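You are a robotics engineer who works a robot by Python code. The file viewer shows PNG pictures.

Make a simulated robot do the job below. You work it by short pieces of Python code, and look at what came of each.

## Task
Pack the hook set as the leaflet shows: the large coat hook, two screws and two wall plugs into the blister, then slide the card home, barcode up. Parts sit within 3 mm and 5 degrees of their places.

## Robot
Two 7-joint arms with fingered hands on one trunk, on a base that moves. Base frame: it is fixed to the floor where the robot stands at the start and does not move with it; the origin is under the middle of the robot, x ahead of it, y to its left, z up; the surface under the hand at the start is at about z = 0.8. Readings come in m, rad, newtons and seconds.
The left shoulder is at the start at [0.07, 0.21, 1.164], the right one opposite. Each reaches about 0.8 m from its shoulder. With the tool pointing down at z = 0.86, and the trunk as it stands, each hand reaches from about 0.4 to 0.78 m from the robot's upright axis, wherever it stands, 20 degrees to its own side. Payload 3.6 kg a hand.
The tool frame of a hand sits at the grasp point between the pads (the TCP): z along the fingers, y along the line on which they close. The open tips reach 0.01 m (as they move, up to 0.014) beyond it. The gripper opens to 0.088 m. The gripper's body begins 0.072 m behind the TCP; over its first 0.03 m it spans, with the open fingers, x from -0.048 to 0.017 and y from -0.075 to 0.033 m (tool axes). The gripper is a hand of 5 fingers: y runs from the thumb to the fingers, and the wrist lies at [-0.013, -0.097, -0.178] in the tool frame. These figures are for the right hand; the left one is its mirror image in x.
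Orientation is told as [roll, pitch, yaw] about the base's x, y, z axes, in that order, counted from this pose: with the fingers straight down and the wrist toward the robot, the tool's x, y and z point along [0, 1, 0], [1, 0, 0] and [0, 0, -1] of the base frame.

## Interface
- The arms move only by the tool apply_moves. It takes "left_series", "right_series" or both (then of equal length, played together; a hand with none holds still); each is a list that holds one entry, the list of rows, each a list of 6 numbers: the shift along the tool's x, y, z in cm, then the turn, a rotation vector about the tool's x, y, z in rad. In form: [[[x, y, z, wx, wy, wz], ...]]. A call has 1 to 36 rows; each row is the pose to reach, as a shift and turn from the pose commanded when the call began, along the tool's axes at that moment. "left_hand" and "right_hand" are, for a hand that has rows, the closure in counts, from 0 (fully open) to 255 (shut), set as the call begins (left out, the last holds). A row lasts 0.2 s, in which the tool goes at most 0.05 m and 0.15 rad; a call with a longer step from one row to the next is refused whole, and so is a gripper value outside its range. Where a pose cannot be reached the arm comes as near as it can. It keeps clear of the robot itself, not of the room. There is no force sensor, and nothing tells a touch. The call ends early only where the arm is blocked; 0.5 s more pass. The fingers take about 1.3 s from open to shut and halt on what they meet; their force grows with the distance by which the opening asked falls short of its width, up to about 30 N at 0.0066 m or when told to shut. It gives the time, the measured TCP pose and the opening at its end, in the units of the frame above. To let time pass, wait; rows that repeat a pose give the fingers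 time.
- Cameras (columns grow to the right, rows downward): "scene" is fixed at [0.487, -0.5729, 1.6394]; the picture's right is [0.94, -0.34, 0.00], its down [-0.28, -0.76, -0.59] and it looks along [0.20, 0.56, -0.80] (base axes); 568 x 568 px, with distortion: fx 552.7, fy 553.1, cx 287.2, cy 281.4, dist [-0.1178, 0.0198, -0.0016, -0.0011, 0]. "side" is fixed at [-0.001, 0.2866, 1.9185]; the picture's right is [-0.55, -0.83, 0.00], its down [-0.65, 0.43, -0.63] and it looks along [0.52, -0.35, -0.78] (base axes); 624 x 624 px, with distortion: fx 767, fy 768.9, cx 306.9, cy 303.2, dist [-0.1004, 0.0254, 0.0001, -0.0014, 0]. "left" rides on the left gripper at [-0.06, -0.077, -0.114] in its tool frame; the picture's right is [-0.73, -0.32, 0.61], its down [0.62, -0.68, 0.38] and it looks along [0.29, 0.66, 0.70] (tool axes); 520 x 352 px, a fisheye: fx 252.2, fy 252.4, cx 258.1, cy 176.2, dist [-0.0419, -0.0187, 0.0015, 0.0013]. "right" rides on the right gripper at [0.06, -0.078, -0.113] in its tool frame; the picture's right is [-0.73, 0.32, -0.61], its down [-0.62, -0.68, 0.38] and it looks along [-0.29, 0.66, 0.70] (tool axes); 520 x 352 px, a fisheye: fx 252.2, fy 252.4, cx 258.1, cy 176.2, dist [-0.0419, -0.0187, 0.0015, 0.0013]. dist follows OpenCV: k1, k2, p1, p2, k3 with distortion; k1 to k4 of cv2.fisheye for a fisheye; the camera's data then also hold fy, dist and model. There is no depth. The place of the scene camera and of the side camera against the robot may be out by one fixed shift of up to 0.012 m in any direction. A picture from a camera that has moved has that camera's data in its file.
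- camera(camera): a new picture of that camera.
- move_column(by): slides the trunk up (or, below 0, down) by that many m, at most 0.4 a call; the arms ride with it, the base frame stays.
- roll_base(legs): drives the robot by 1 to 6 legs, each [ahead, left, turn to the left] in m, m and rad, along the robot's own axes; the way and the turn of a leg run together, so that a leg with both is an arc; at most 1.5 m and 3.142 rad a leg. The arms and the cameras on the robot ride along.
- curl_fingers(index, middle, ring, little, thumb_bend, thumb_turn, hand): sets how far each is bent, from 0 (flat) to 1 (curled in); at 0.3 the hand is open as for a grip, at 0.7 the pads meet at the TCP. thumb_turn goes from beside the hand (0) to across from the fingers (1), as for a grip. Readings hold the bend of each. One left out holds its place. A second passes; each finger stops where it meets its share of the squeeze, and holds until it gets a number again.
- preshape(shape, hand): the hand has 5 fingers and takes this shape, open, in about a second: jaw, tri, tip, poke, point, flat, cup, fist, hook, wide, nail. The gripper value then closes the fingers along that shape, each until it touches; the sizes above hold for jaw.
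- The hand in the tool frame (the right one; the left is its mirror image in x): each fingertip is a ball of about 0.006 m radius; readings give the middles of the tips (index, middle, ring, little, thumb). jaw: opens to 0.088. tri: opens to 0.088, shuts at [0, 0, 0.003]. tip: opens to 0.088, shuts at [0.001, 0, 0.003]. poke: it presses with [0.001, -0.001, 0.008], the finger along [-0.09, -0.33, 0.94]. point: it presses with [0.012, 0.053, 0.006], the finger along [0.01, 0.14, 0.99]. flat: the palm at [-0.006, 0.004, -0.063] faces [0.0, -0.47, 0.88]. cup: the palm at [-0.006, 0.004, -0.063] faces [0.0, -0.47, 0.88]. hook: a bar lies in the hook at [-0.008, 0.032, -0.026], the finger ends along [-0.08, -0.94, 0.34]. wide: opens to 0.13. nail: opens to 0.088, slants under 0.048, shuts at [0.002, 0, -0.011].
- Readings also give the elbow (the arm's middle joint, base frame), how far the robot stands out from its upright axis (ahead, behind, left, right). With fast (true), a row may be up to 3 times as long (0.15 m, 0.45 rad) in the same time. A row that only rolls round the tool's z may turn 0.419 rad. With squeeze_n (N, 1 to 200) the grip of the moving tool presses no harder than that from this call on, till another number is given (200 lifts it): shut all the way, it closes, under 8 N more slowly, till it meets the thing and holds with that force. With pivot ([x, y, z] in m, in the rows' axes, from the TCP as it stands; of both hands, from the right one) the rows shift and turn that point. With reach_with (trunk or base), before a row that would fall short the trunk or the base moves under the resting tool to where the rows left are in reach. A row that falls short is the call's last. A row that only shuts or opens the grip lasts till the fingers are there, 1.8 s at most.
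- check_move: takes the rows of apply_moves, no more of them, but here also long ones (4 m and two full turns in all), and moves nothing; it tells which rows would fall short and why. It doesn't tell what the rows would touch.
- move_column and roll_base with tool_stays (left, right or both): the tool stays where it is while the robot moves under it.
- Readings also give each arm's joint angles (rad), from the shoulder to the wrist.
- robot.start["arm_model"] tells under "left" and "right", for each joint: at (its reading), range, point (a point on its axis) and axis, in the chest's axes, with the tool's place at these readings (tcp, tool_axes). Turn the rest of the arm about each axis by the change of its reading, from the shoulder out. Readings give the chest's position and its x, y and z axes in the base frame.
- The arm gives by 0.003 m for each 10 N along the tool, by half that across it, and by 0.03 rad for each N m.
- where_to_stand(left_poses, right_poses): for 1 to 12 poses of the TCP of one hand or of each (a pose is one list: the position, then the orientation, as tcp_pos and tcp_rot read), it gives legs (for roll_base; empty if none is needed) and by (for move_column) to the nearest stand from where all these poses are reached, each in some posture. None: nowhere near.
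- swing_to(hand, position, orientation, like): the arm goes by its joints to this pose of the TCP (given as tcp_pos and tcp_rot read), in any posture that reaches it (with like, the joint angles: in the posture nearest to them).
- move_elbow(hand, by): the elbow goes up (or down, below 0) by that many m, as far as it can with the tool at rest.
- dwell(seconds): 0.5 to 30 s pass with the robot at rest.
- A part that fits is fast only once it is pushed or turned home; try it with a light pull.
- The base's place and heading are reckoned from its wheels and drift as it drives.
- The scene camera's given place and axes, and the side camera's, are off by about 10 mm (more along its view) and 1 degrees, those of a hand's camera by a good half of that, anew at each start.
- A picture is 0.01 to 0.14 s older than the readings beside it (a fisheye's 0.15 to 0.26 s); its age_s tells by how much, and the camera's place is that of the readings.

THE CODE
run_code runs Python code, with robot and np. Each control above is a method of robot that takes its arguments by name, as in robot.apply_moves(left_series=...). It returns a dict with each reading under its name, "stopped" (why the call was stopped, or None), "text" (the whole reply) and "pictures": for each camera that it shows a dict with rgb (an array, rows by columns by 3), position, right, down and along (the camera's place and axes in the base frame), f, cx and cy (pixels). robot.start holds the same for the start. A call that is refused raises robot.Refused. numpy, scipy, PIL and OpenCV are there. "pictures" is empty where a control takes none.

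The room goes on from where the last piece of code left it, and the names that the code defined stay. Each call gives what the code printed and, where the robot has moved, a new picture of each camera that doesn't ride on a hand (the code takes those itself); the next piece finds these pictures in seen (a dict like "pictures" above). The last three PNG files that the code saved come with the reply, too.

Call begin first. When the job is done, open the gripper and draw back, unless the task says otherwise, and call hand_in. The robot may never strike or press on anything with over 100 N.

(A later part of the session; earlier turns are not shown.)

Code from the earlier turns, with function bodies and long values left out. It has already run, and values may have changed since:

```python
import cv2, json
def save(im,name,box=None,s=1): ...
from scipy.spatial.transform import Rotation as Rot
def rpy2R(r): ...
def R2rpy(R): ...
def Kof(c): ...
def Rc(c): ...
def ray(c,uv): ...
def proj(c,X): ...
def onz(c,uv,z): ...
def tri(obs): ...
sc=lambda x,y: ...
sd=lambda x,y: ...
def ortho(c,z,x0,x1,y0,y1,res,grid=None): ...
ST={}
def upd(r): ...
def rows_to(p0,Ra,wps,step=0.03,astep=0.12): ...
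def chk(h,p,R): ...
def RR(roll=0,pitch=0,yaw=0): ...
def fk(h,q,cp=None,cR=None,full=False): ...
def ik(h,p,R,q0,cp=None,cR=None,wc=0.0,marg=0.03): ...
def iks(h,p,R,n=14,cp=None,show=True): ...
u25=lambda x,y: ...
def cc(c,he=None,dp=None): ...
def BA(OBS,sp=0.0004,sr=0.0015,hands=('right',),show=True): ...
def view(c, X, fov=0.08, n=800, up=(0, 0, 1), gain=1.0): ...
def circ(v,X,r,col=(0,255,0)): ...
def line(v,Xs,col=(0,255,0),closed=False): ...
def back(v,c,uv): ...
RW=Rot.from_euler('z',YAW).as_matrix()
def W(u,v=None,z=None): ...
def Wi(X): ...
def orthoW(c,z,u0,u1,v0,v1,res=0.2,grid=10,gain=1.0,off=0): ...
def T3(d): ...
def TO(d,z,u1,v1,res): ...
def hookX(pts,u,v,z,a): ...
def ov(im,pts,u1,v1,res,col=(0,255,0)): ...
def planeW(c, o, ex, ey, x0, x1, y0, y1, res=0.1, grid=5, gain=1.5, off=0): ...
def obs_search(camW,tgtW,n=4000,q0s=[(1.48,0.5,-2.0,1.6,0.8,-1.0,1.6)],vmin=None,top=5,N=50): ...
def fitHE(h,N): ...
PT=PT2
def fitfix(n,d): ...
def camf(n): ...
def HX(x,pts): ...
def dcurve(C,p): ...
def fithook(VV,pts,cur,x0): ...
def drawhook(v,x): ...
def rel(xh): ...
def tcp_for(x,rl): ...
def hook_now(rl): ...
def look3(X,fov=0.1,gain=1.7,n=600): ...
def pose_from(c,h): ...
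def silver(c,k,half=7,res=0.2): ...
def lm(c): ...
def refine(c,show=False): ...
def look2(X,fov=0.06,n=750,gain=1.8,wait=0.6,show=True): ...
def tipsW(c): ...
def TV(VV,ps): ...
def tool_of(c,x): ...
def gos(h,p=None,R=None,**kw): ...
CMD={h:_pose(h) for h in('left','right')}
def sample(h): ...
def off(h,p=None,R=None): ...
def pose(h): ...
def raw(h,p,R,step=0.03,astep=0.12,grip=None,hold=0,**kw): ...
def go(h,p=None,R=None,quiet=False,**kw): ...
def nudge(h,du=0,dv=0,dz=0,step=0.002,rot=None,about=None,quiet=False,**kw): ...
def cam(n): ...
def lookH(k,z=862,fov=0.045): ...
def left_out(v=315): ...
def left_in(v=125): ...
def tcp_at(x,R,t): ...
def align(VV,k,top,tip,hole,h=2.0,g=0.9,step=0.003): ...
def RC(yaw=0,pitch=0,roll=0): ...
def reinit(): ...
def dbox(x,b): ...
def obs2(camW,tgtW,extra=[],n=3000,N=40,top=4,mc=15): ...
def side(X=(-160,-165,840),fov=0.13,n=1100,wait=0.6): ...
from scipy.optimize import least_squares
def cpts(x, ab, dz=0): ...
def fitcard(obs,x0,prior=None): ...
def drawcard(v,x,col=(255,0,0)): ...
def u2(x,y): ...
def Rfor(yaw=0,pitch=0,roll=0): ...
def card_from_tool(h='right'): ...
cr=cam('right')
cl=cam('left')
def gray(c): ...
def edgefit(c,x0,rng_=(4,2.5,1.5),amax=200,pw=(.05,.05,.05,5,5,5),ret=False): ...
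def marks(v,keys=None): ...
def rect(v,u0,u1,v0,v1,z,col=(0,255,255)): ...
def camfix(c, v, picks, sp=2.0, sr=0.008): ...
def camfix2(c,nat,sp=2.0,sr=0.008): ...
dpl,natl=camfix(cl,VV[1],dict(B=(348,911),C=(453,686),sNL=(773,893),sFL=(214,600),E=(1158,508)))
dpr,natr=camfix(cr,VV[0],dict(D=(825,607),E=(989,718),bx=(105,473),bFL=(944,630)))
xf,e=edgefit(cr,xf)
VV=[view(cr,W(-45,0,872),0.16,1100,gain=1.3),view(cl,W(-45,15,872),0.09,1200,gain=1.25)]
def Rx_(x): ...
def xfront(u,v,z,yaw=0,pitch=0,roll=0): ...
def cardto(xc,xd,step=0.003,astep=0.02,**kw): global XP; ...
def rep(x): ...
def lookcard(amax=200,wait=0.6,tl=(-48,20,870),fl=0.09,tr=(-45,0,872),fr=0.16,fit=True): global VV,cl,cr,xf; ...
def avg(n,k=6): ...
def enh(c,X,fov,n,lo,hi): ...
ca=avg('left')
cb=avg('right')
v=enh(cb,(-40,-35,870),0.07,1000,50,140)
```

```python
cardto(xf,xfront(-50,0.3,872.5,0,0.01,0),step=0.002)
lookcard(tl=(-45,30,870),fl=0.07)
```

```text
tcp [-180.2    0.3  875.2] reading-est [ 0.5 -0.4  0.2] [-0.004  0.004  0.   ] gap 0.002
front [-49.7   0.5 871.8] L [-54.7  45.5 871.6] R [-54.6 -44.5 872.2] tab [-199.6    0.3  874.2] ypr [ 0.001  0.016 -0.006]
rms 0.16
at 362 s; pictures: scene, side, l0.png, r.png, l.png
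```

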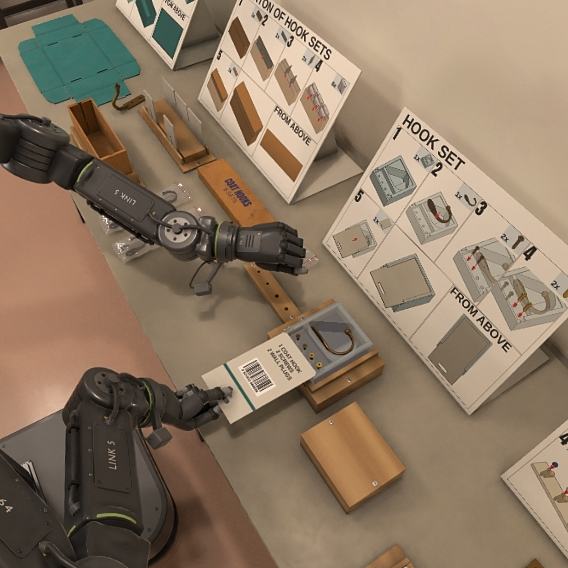

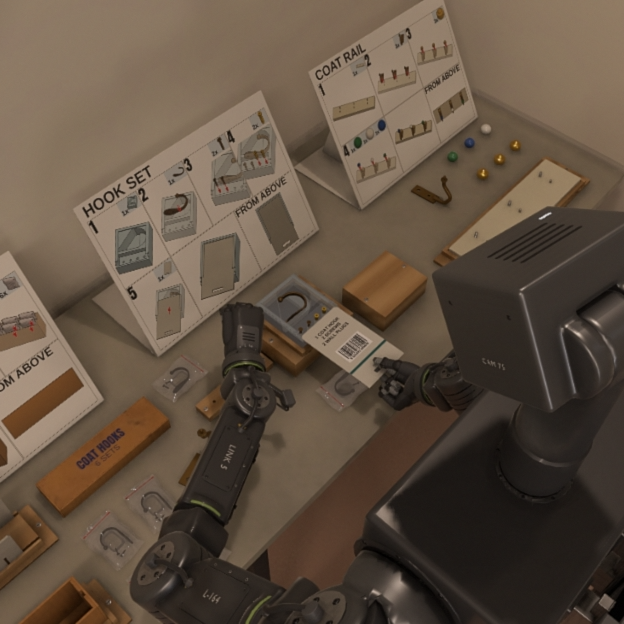

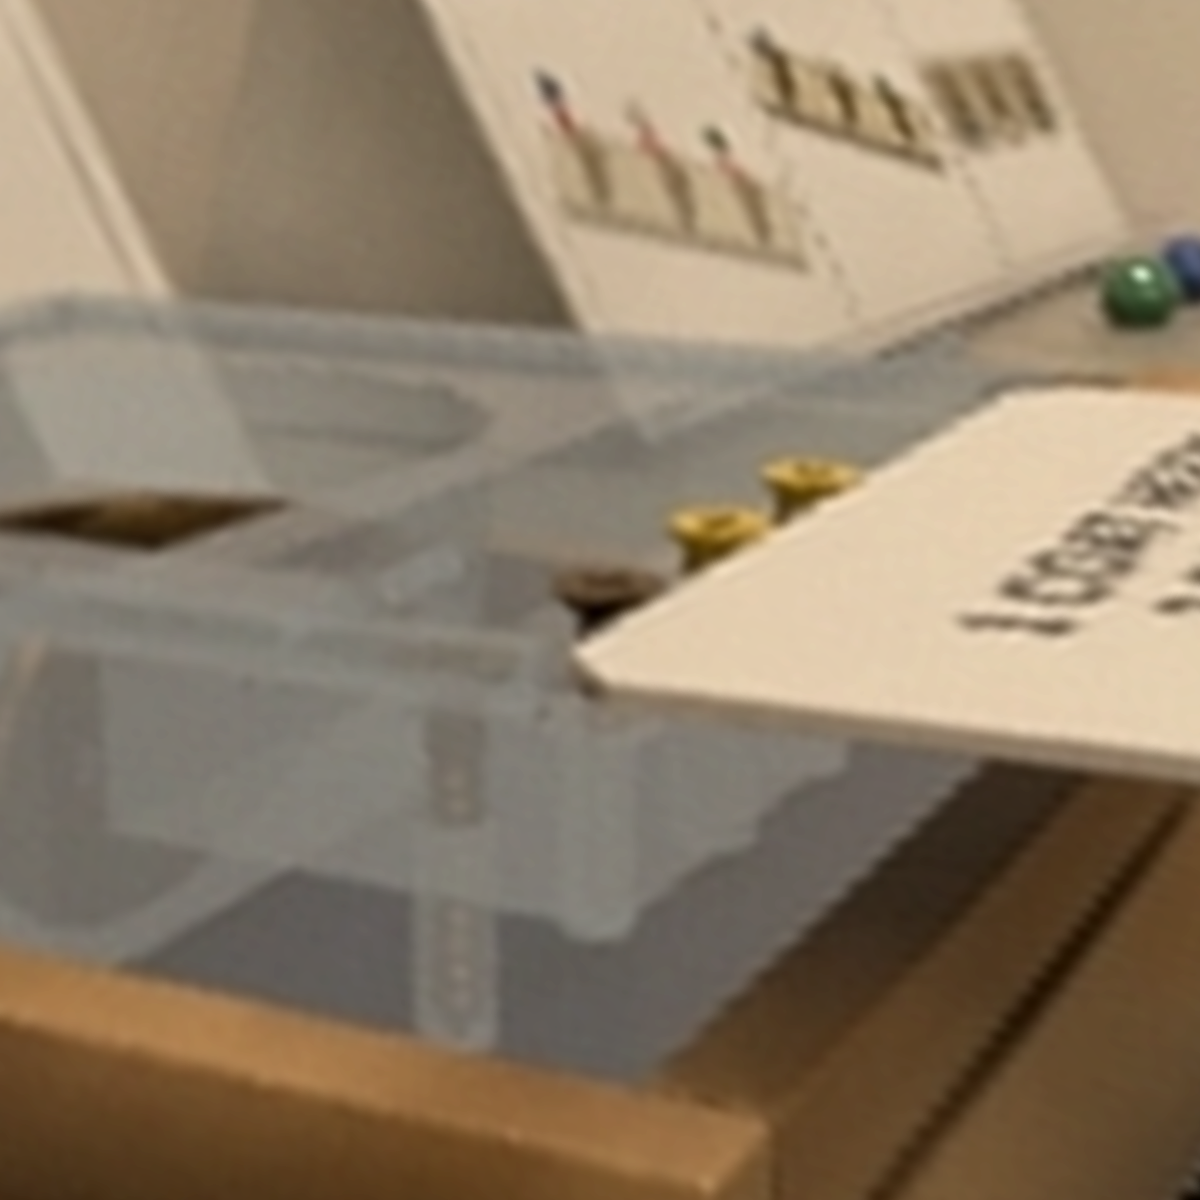

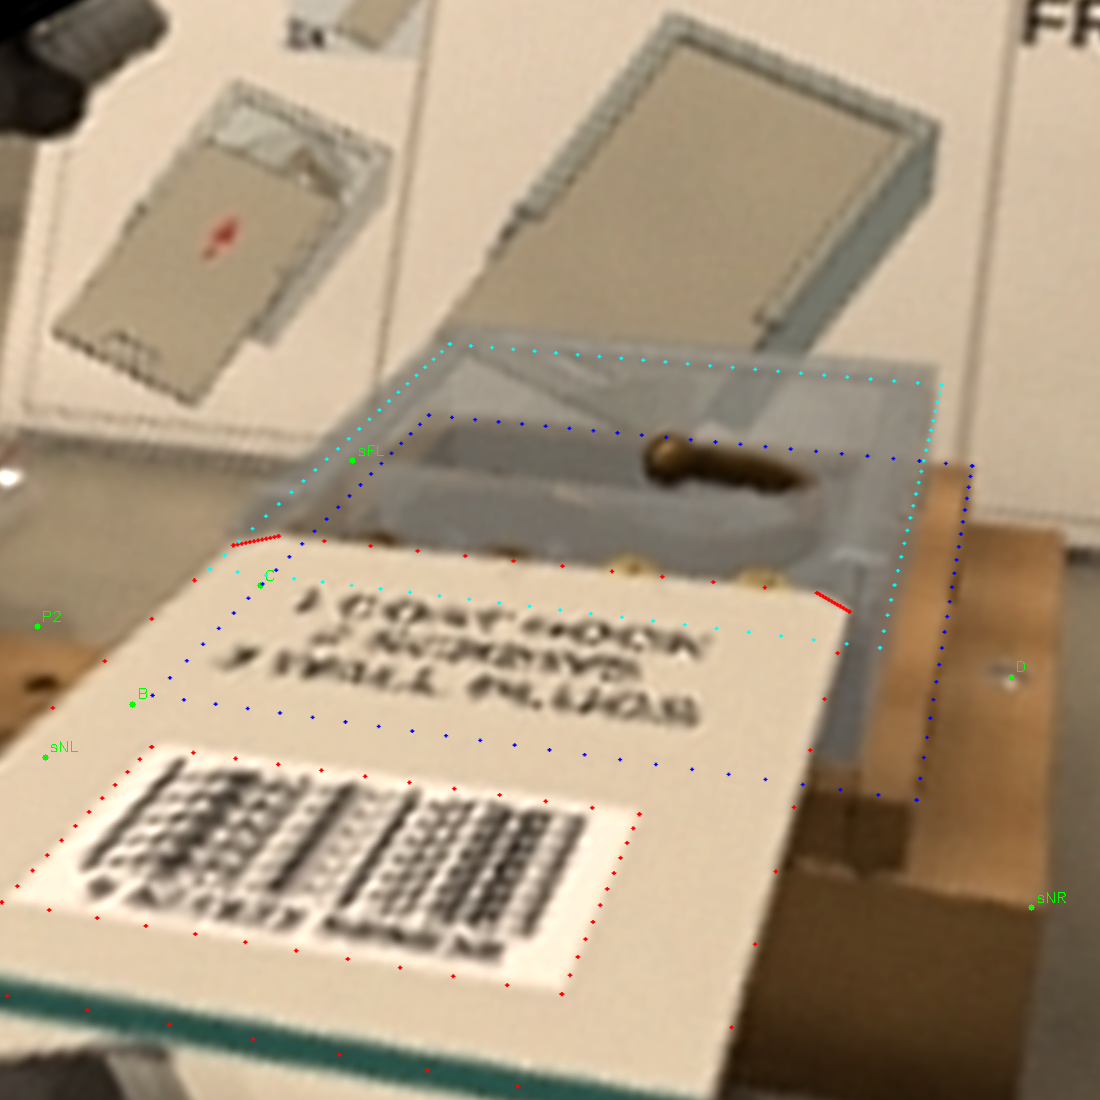

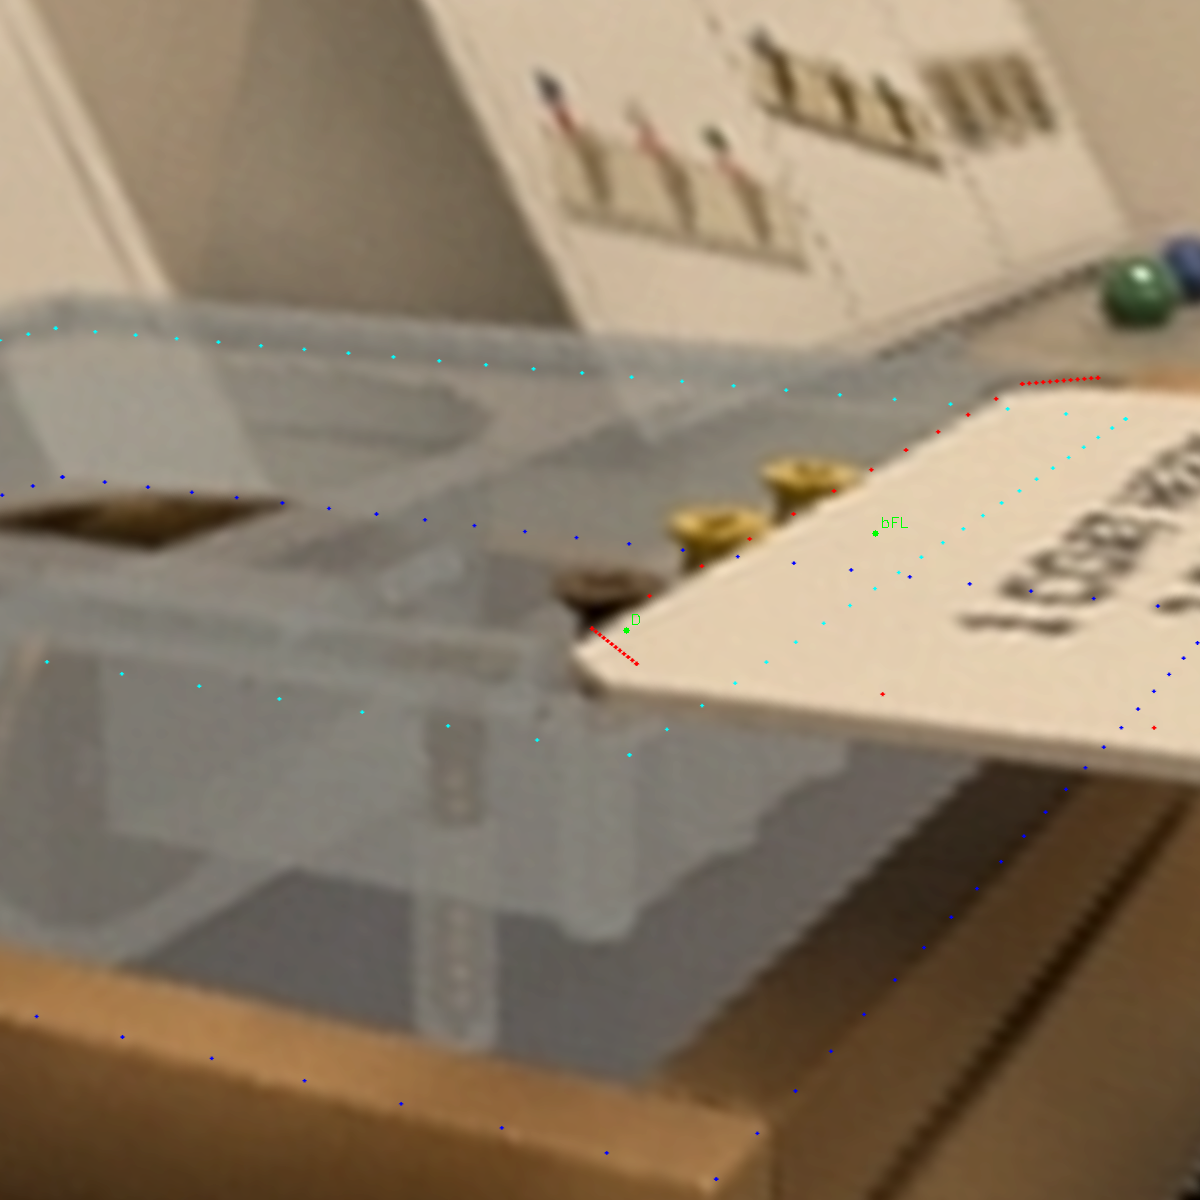

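```python
cardto(xf,xfront(-28,0.4,872.0,0,0.012,0),step=0.002)
lookcard(tl=(-40,30,870),fl=0.08,amax=120)
```

```text
tcp [-158.6    0.3  874.8] reading-est [-0.1 -0.4 -0. ] [-0.002  0.002  0.   ] gap 0.002
front [-28.1   0.4 870.8] L [-33.2  45.4 871. ] R [-33.1 -44.6 870.8] tab [-178.1    0.2  874.1] ypr [0.001 0.022 0.002]
rms 0.16
at 365 s; pictures: scene, side, l0.png, r.png, l.png
```

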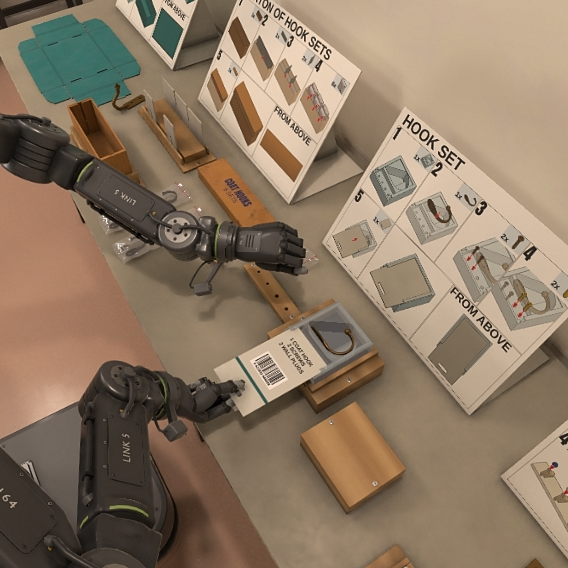

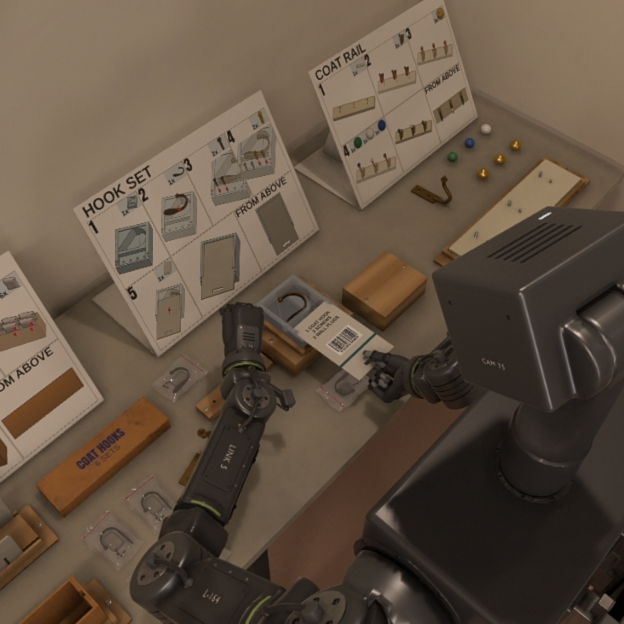

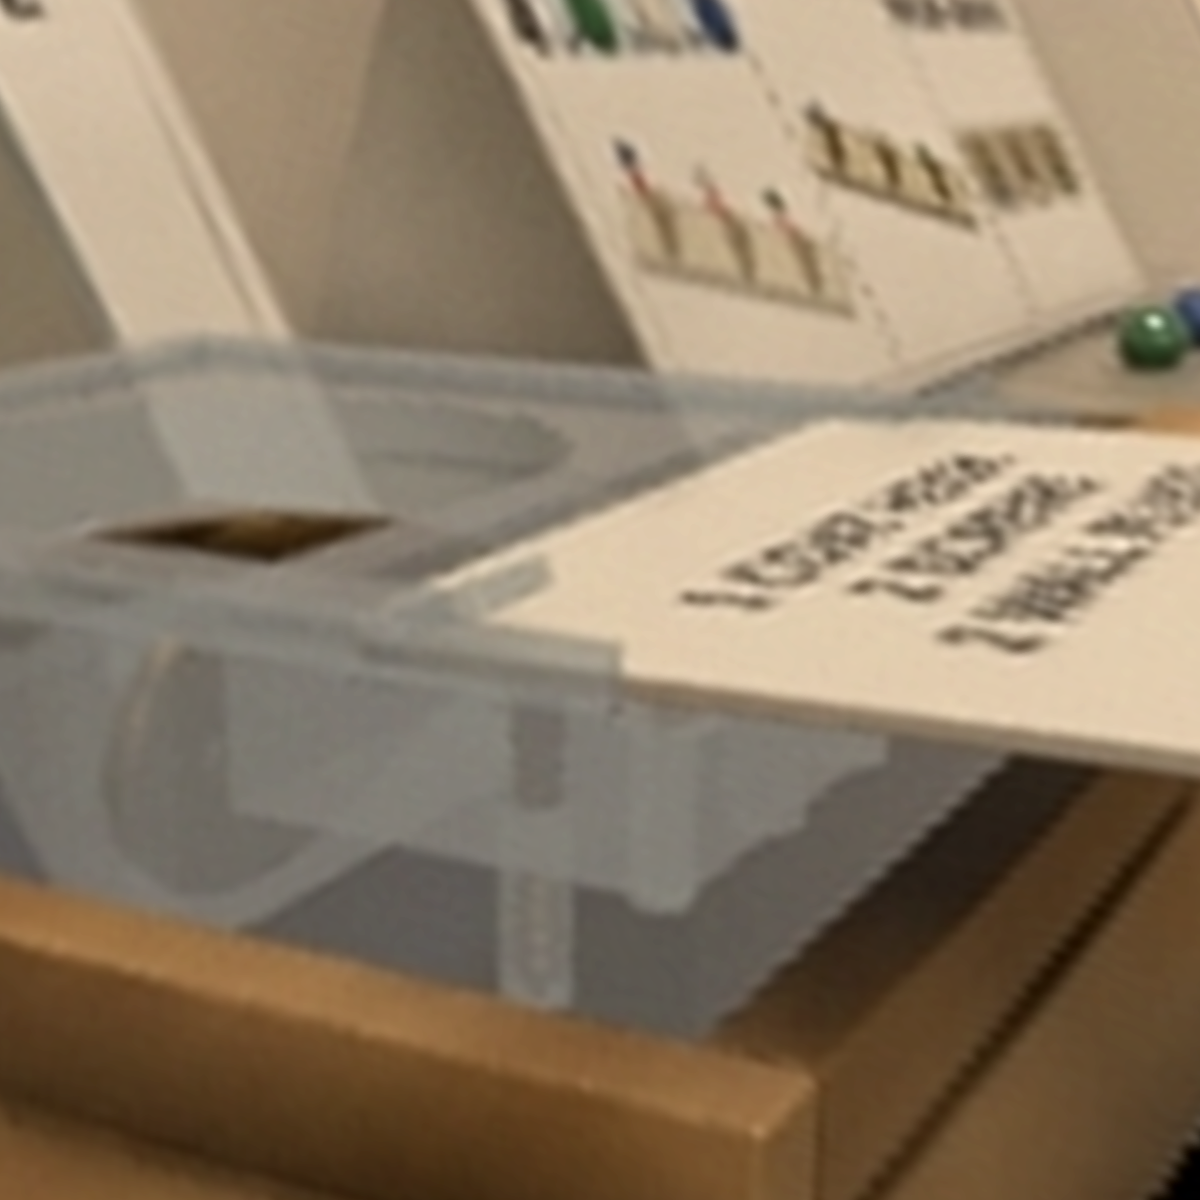

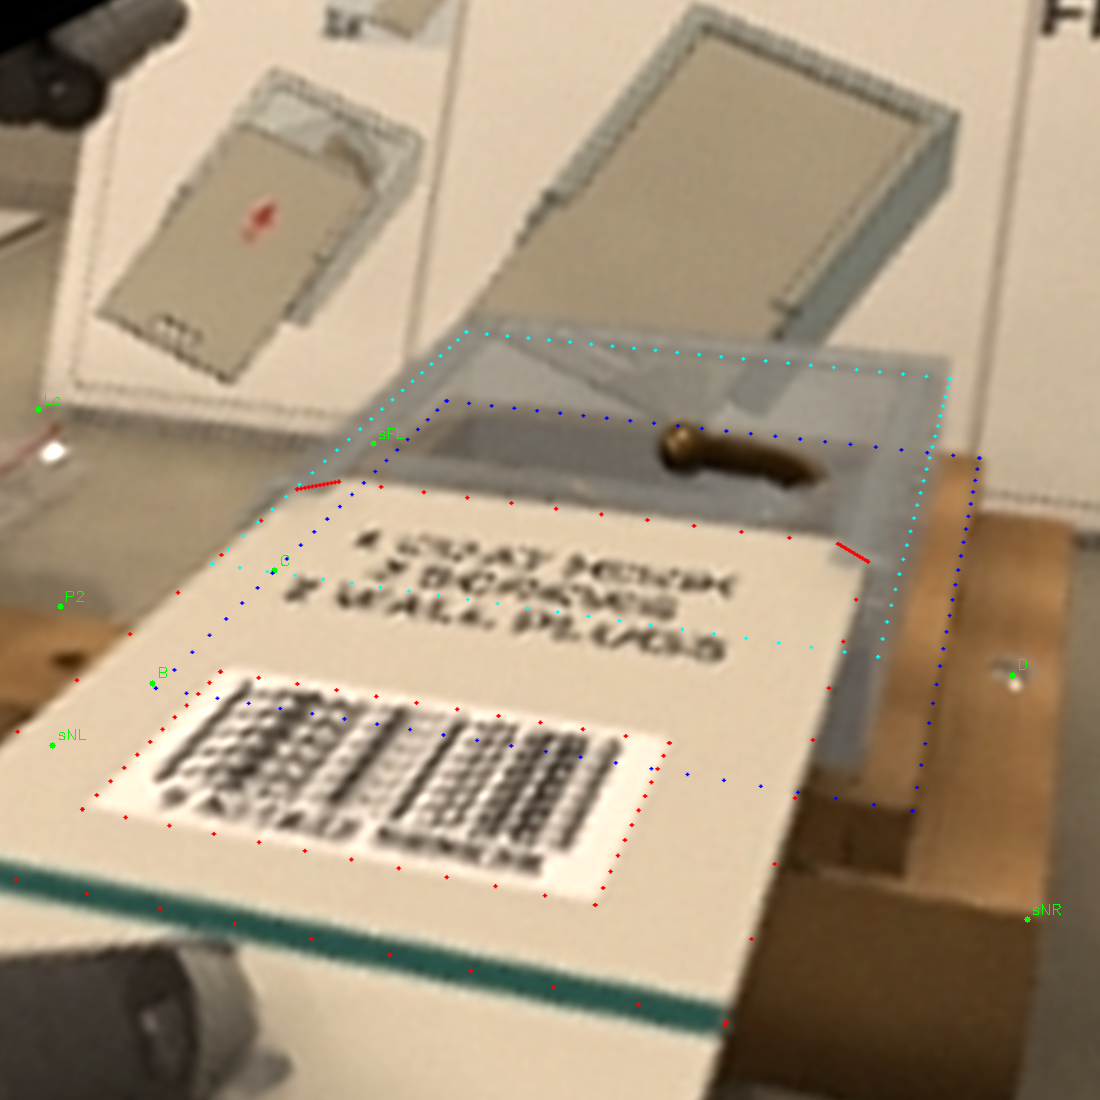

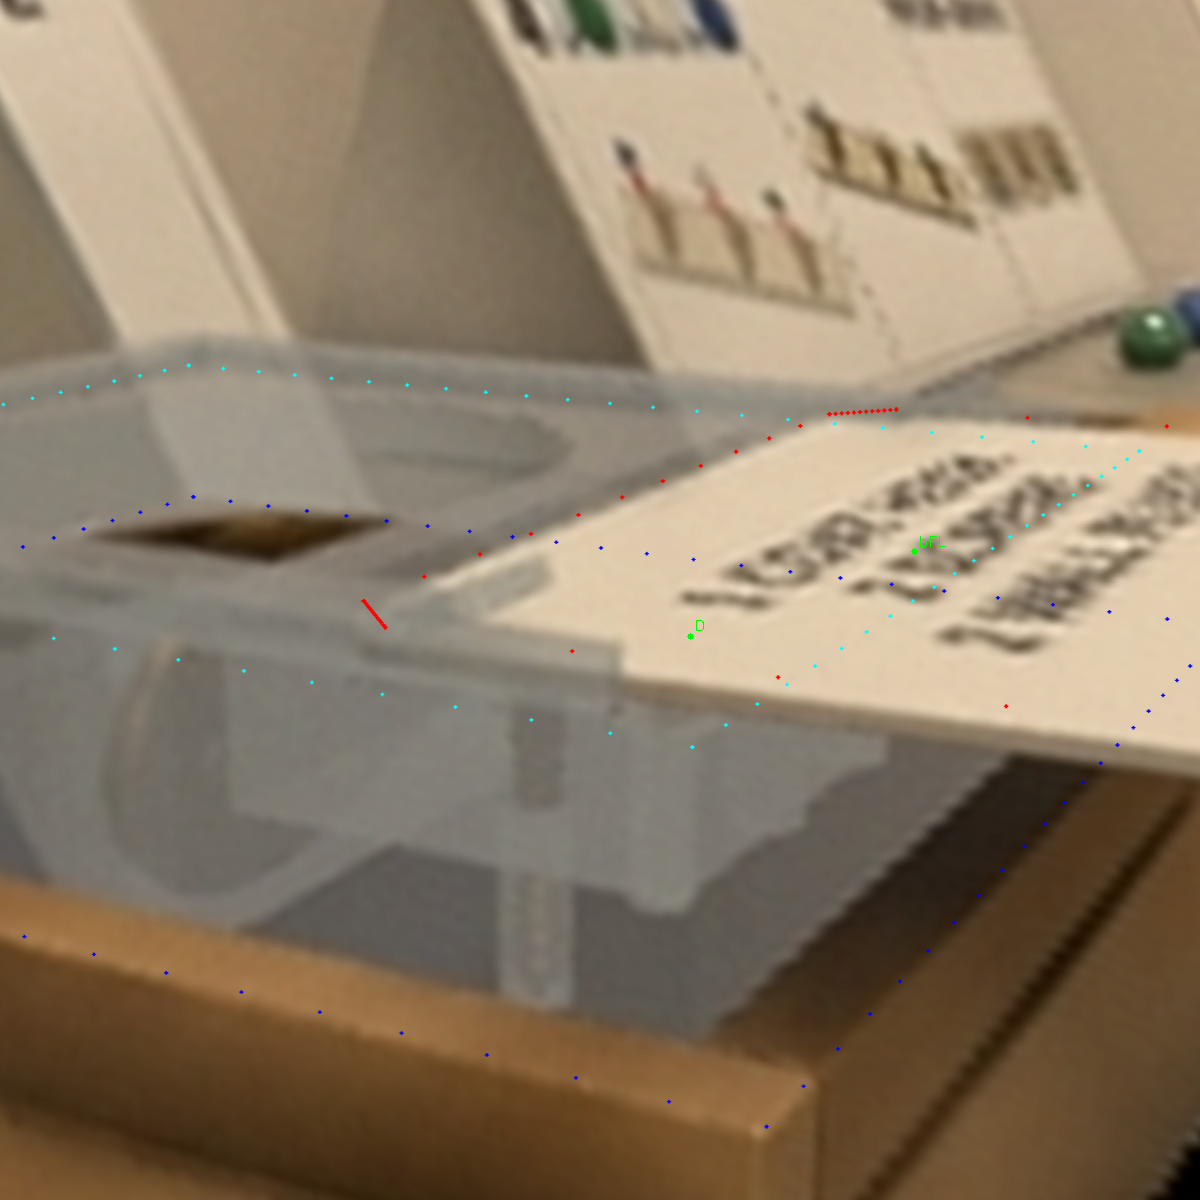

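```python
cardto(xf,xfront(-22,0.4,871.2,0,0.006,0),step=0.0015)
cardto(XP,xfront(5,0.4,871.2,0,0.005,0),step=0.003)
lookcard(tl=(-25,20,870),fl=0.12,tr=(-30,0,870),amax=92)
```

```text
tcp [-152.5    0.5  873.2] reading-est [-0.2  0.3  0.6] [0.002 0.002 0.001] gap 0.002
tcp [-125.5    0.6  872.9] reading-est [-0.   0.5 -0.7] [0.001 0.001 0.   ] gap 0.0018
front [  5.   -0.4 871. ] L [  0.6  44.7 871.5] R [ -0.5 -45.3 870.5] tab [-144.9    1.4  871.4] ypr [-0.012  0.003  0.011]
rms 0.15
at 370 s; pictures: scene, side, l0.png, r.png, l.png
```

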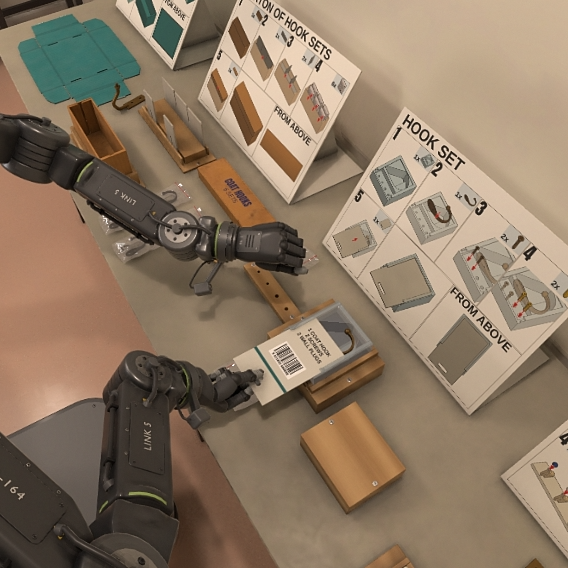

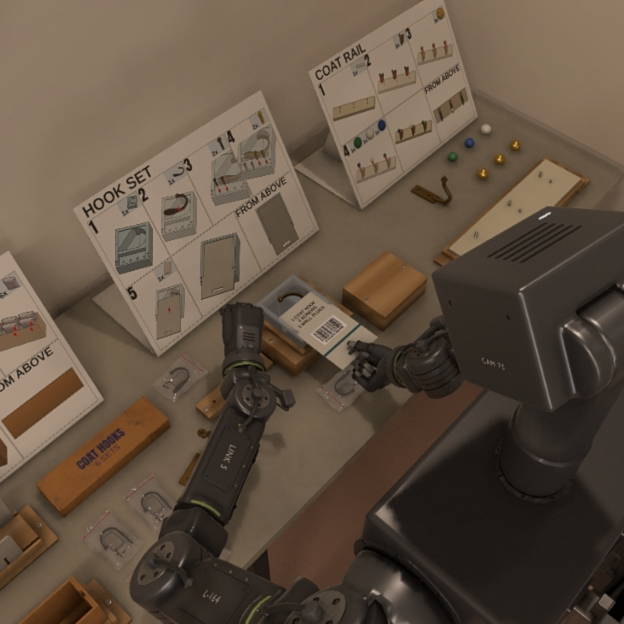

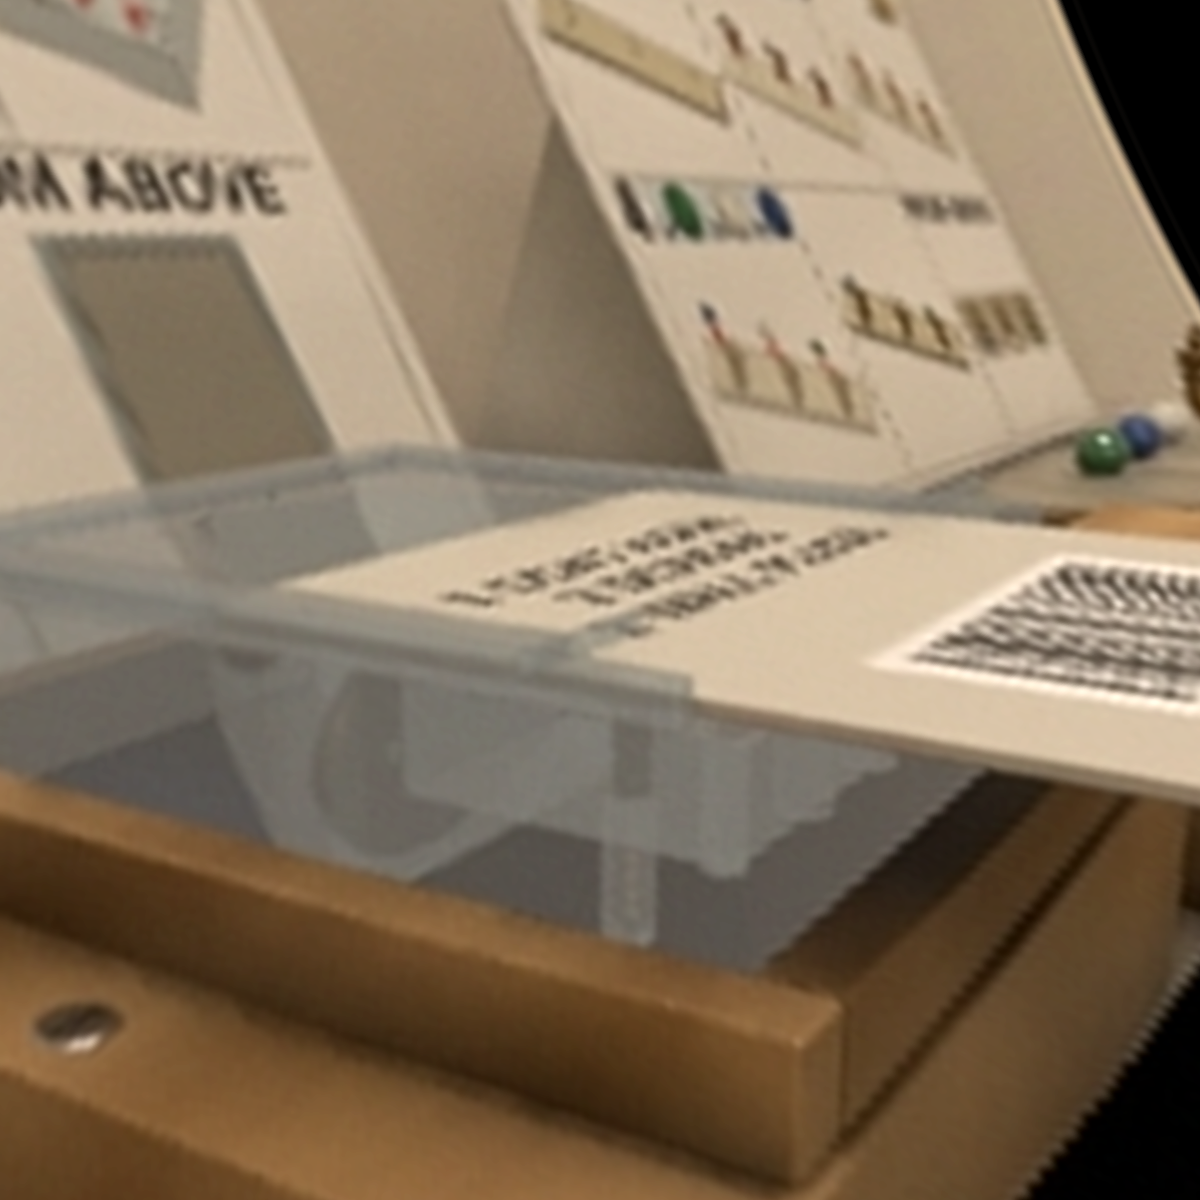

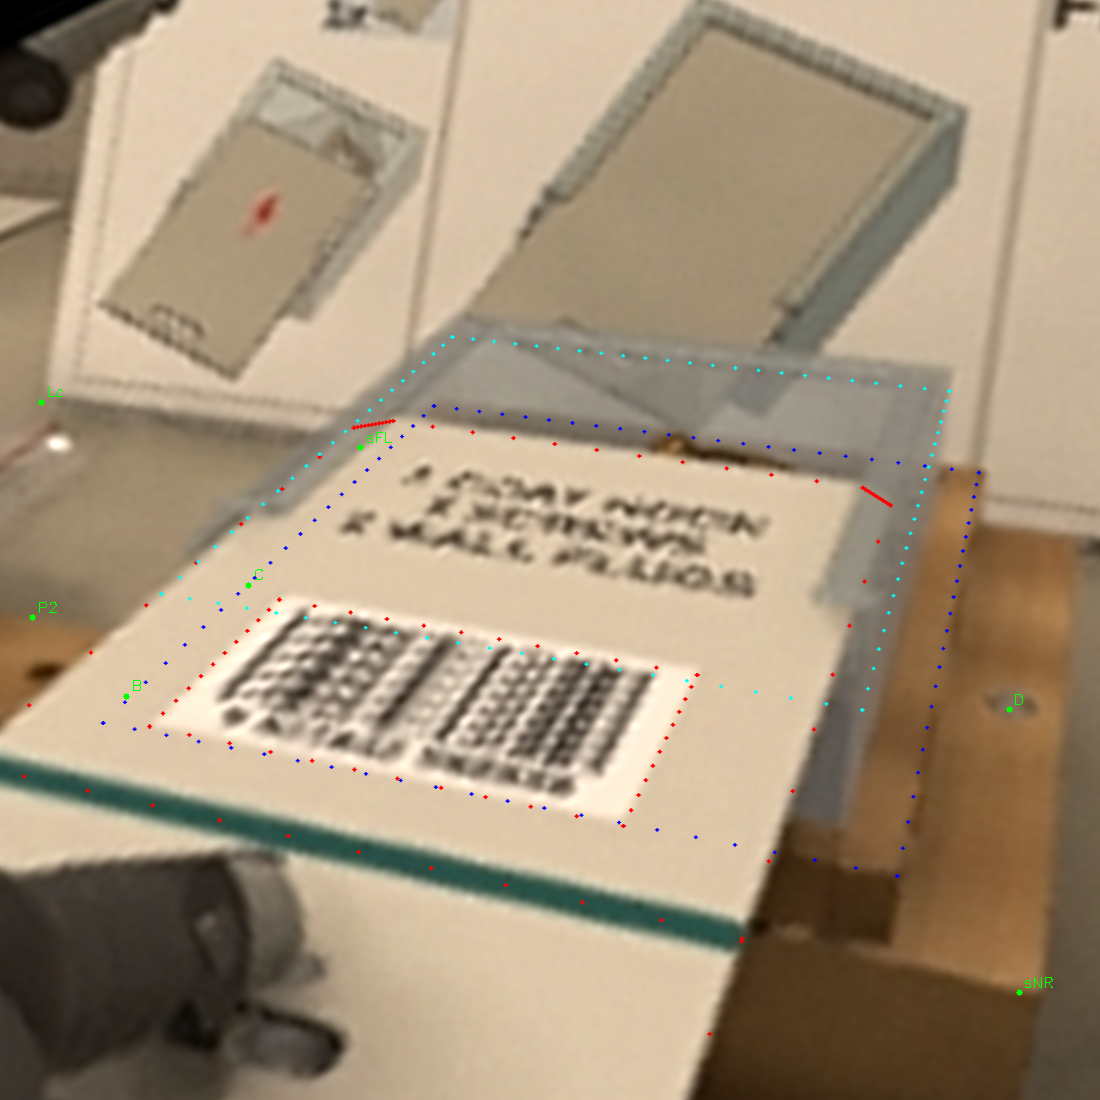

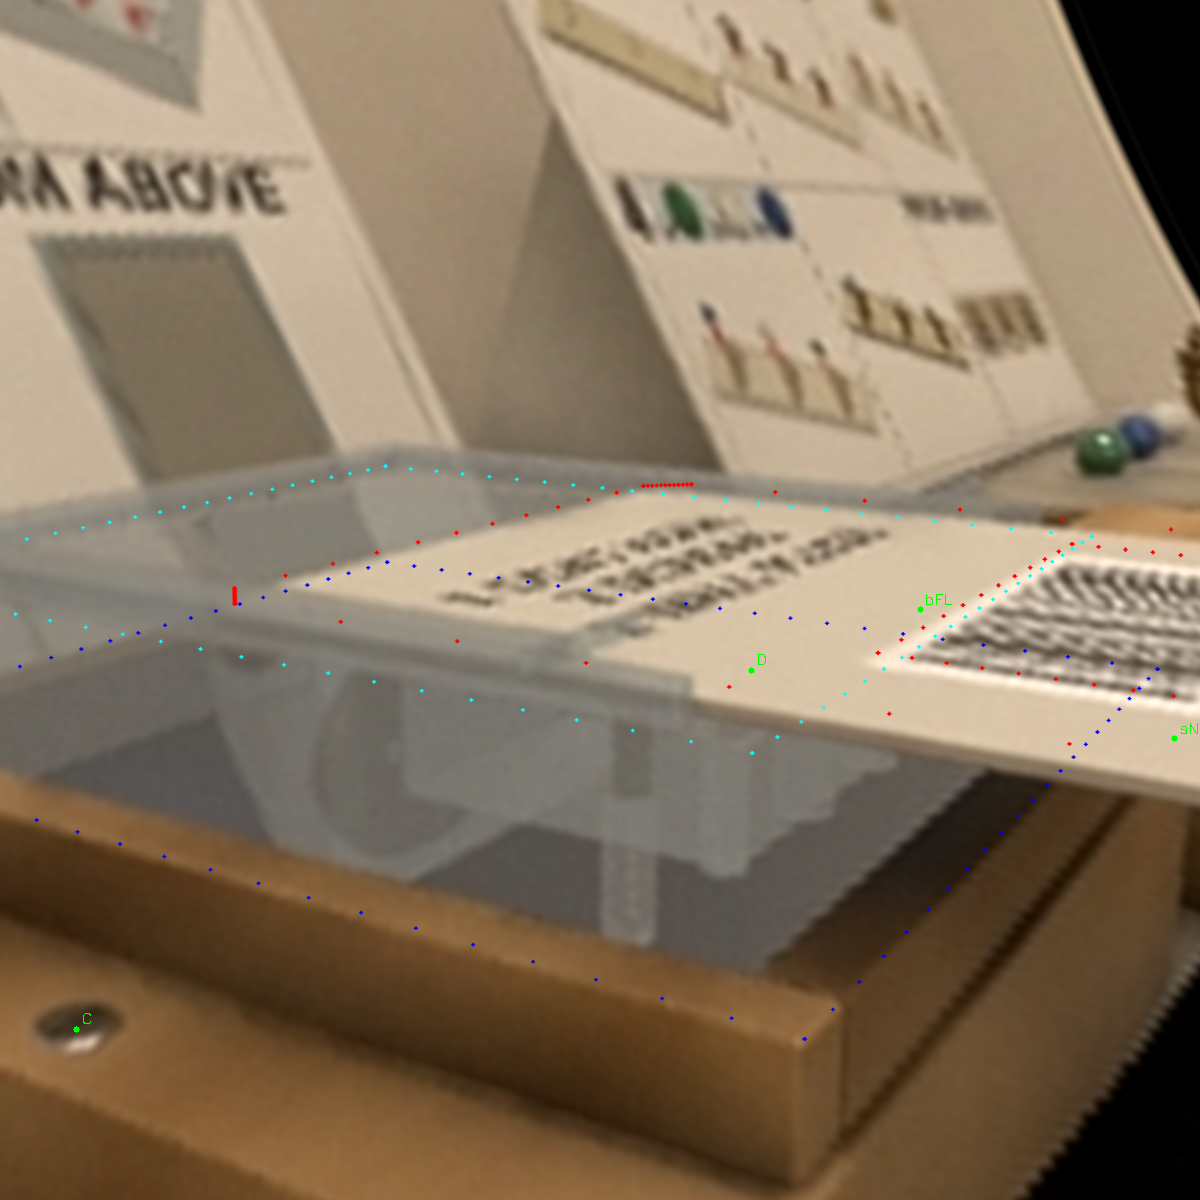

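```python
cardto(xf,xfront(40,0.0,871.0,-0.004,0.003,0.007),step=0.003)
lookcard(tl=(-15,15,870),fl=0.15,tr=(-15,0,870),amax=58)
```

```text
tcp [-91.    0.1 872.9] reading-est [-1.3  0.3  0. ] [ 0.001 -0.004  0.001] gap 0.0024
front [ 39.6   0.3 869.6] L [ 34.8  45.3 869.8] R [ 34.3 -44.7 869.5] tab [-110.4    1.2  871.4] ypr [-0.006  0.012  0.003]
rms 0.12
at 373 s; pictures: scene, side, l0.png, r.png, l.png
```

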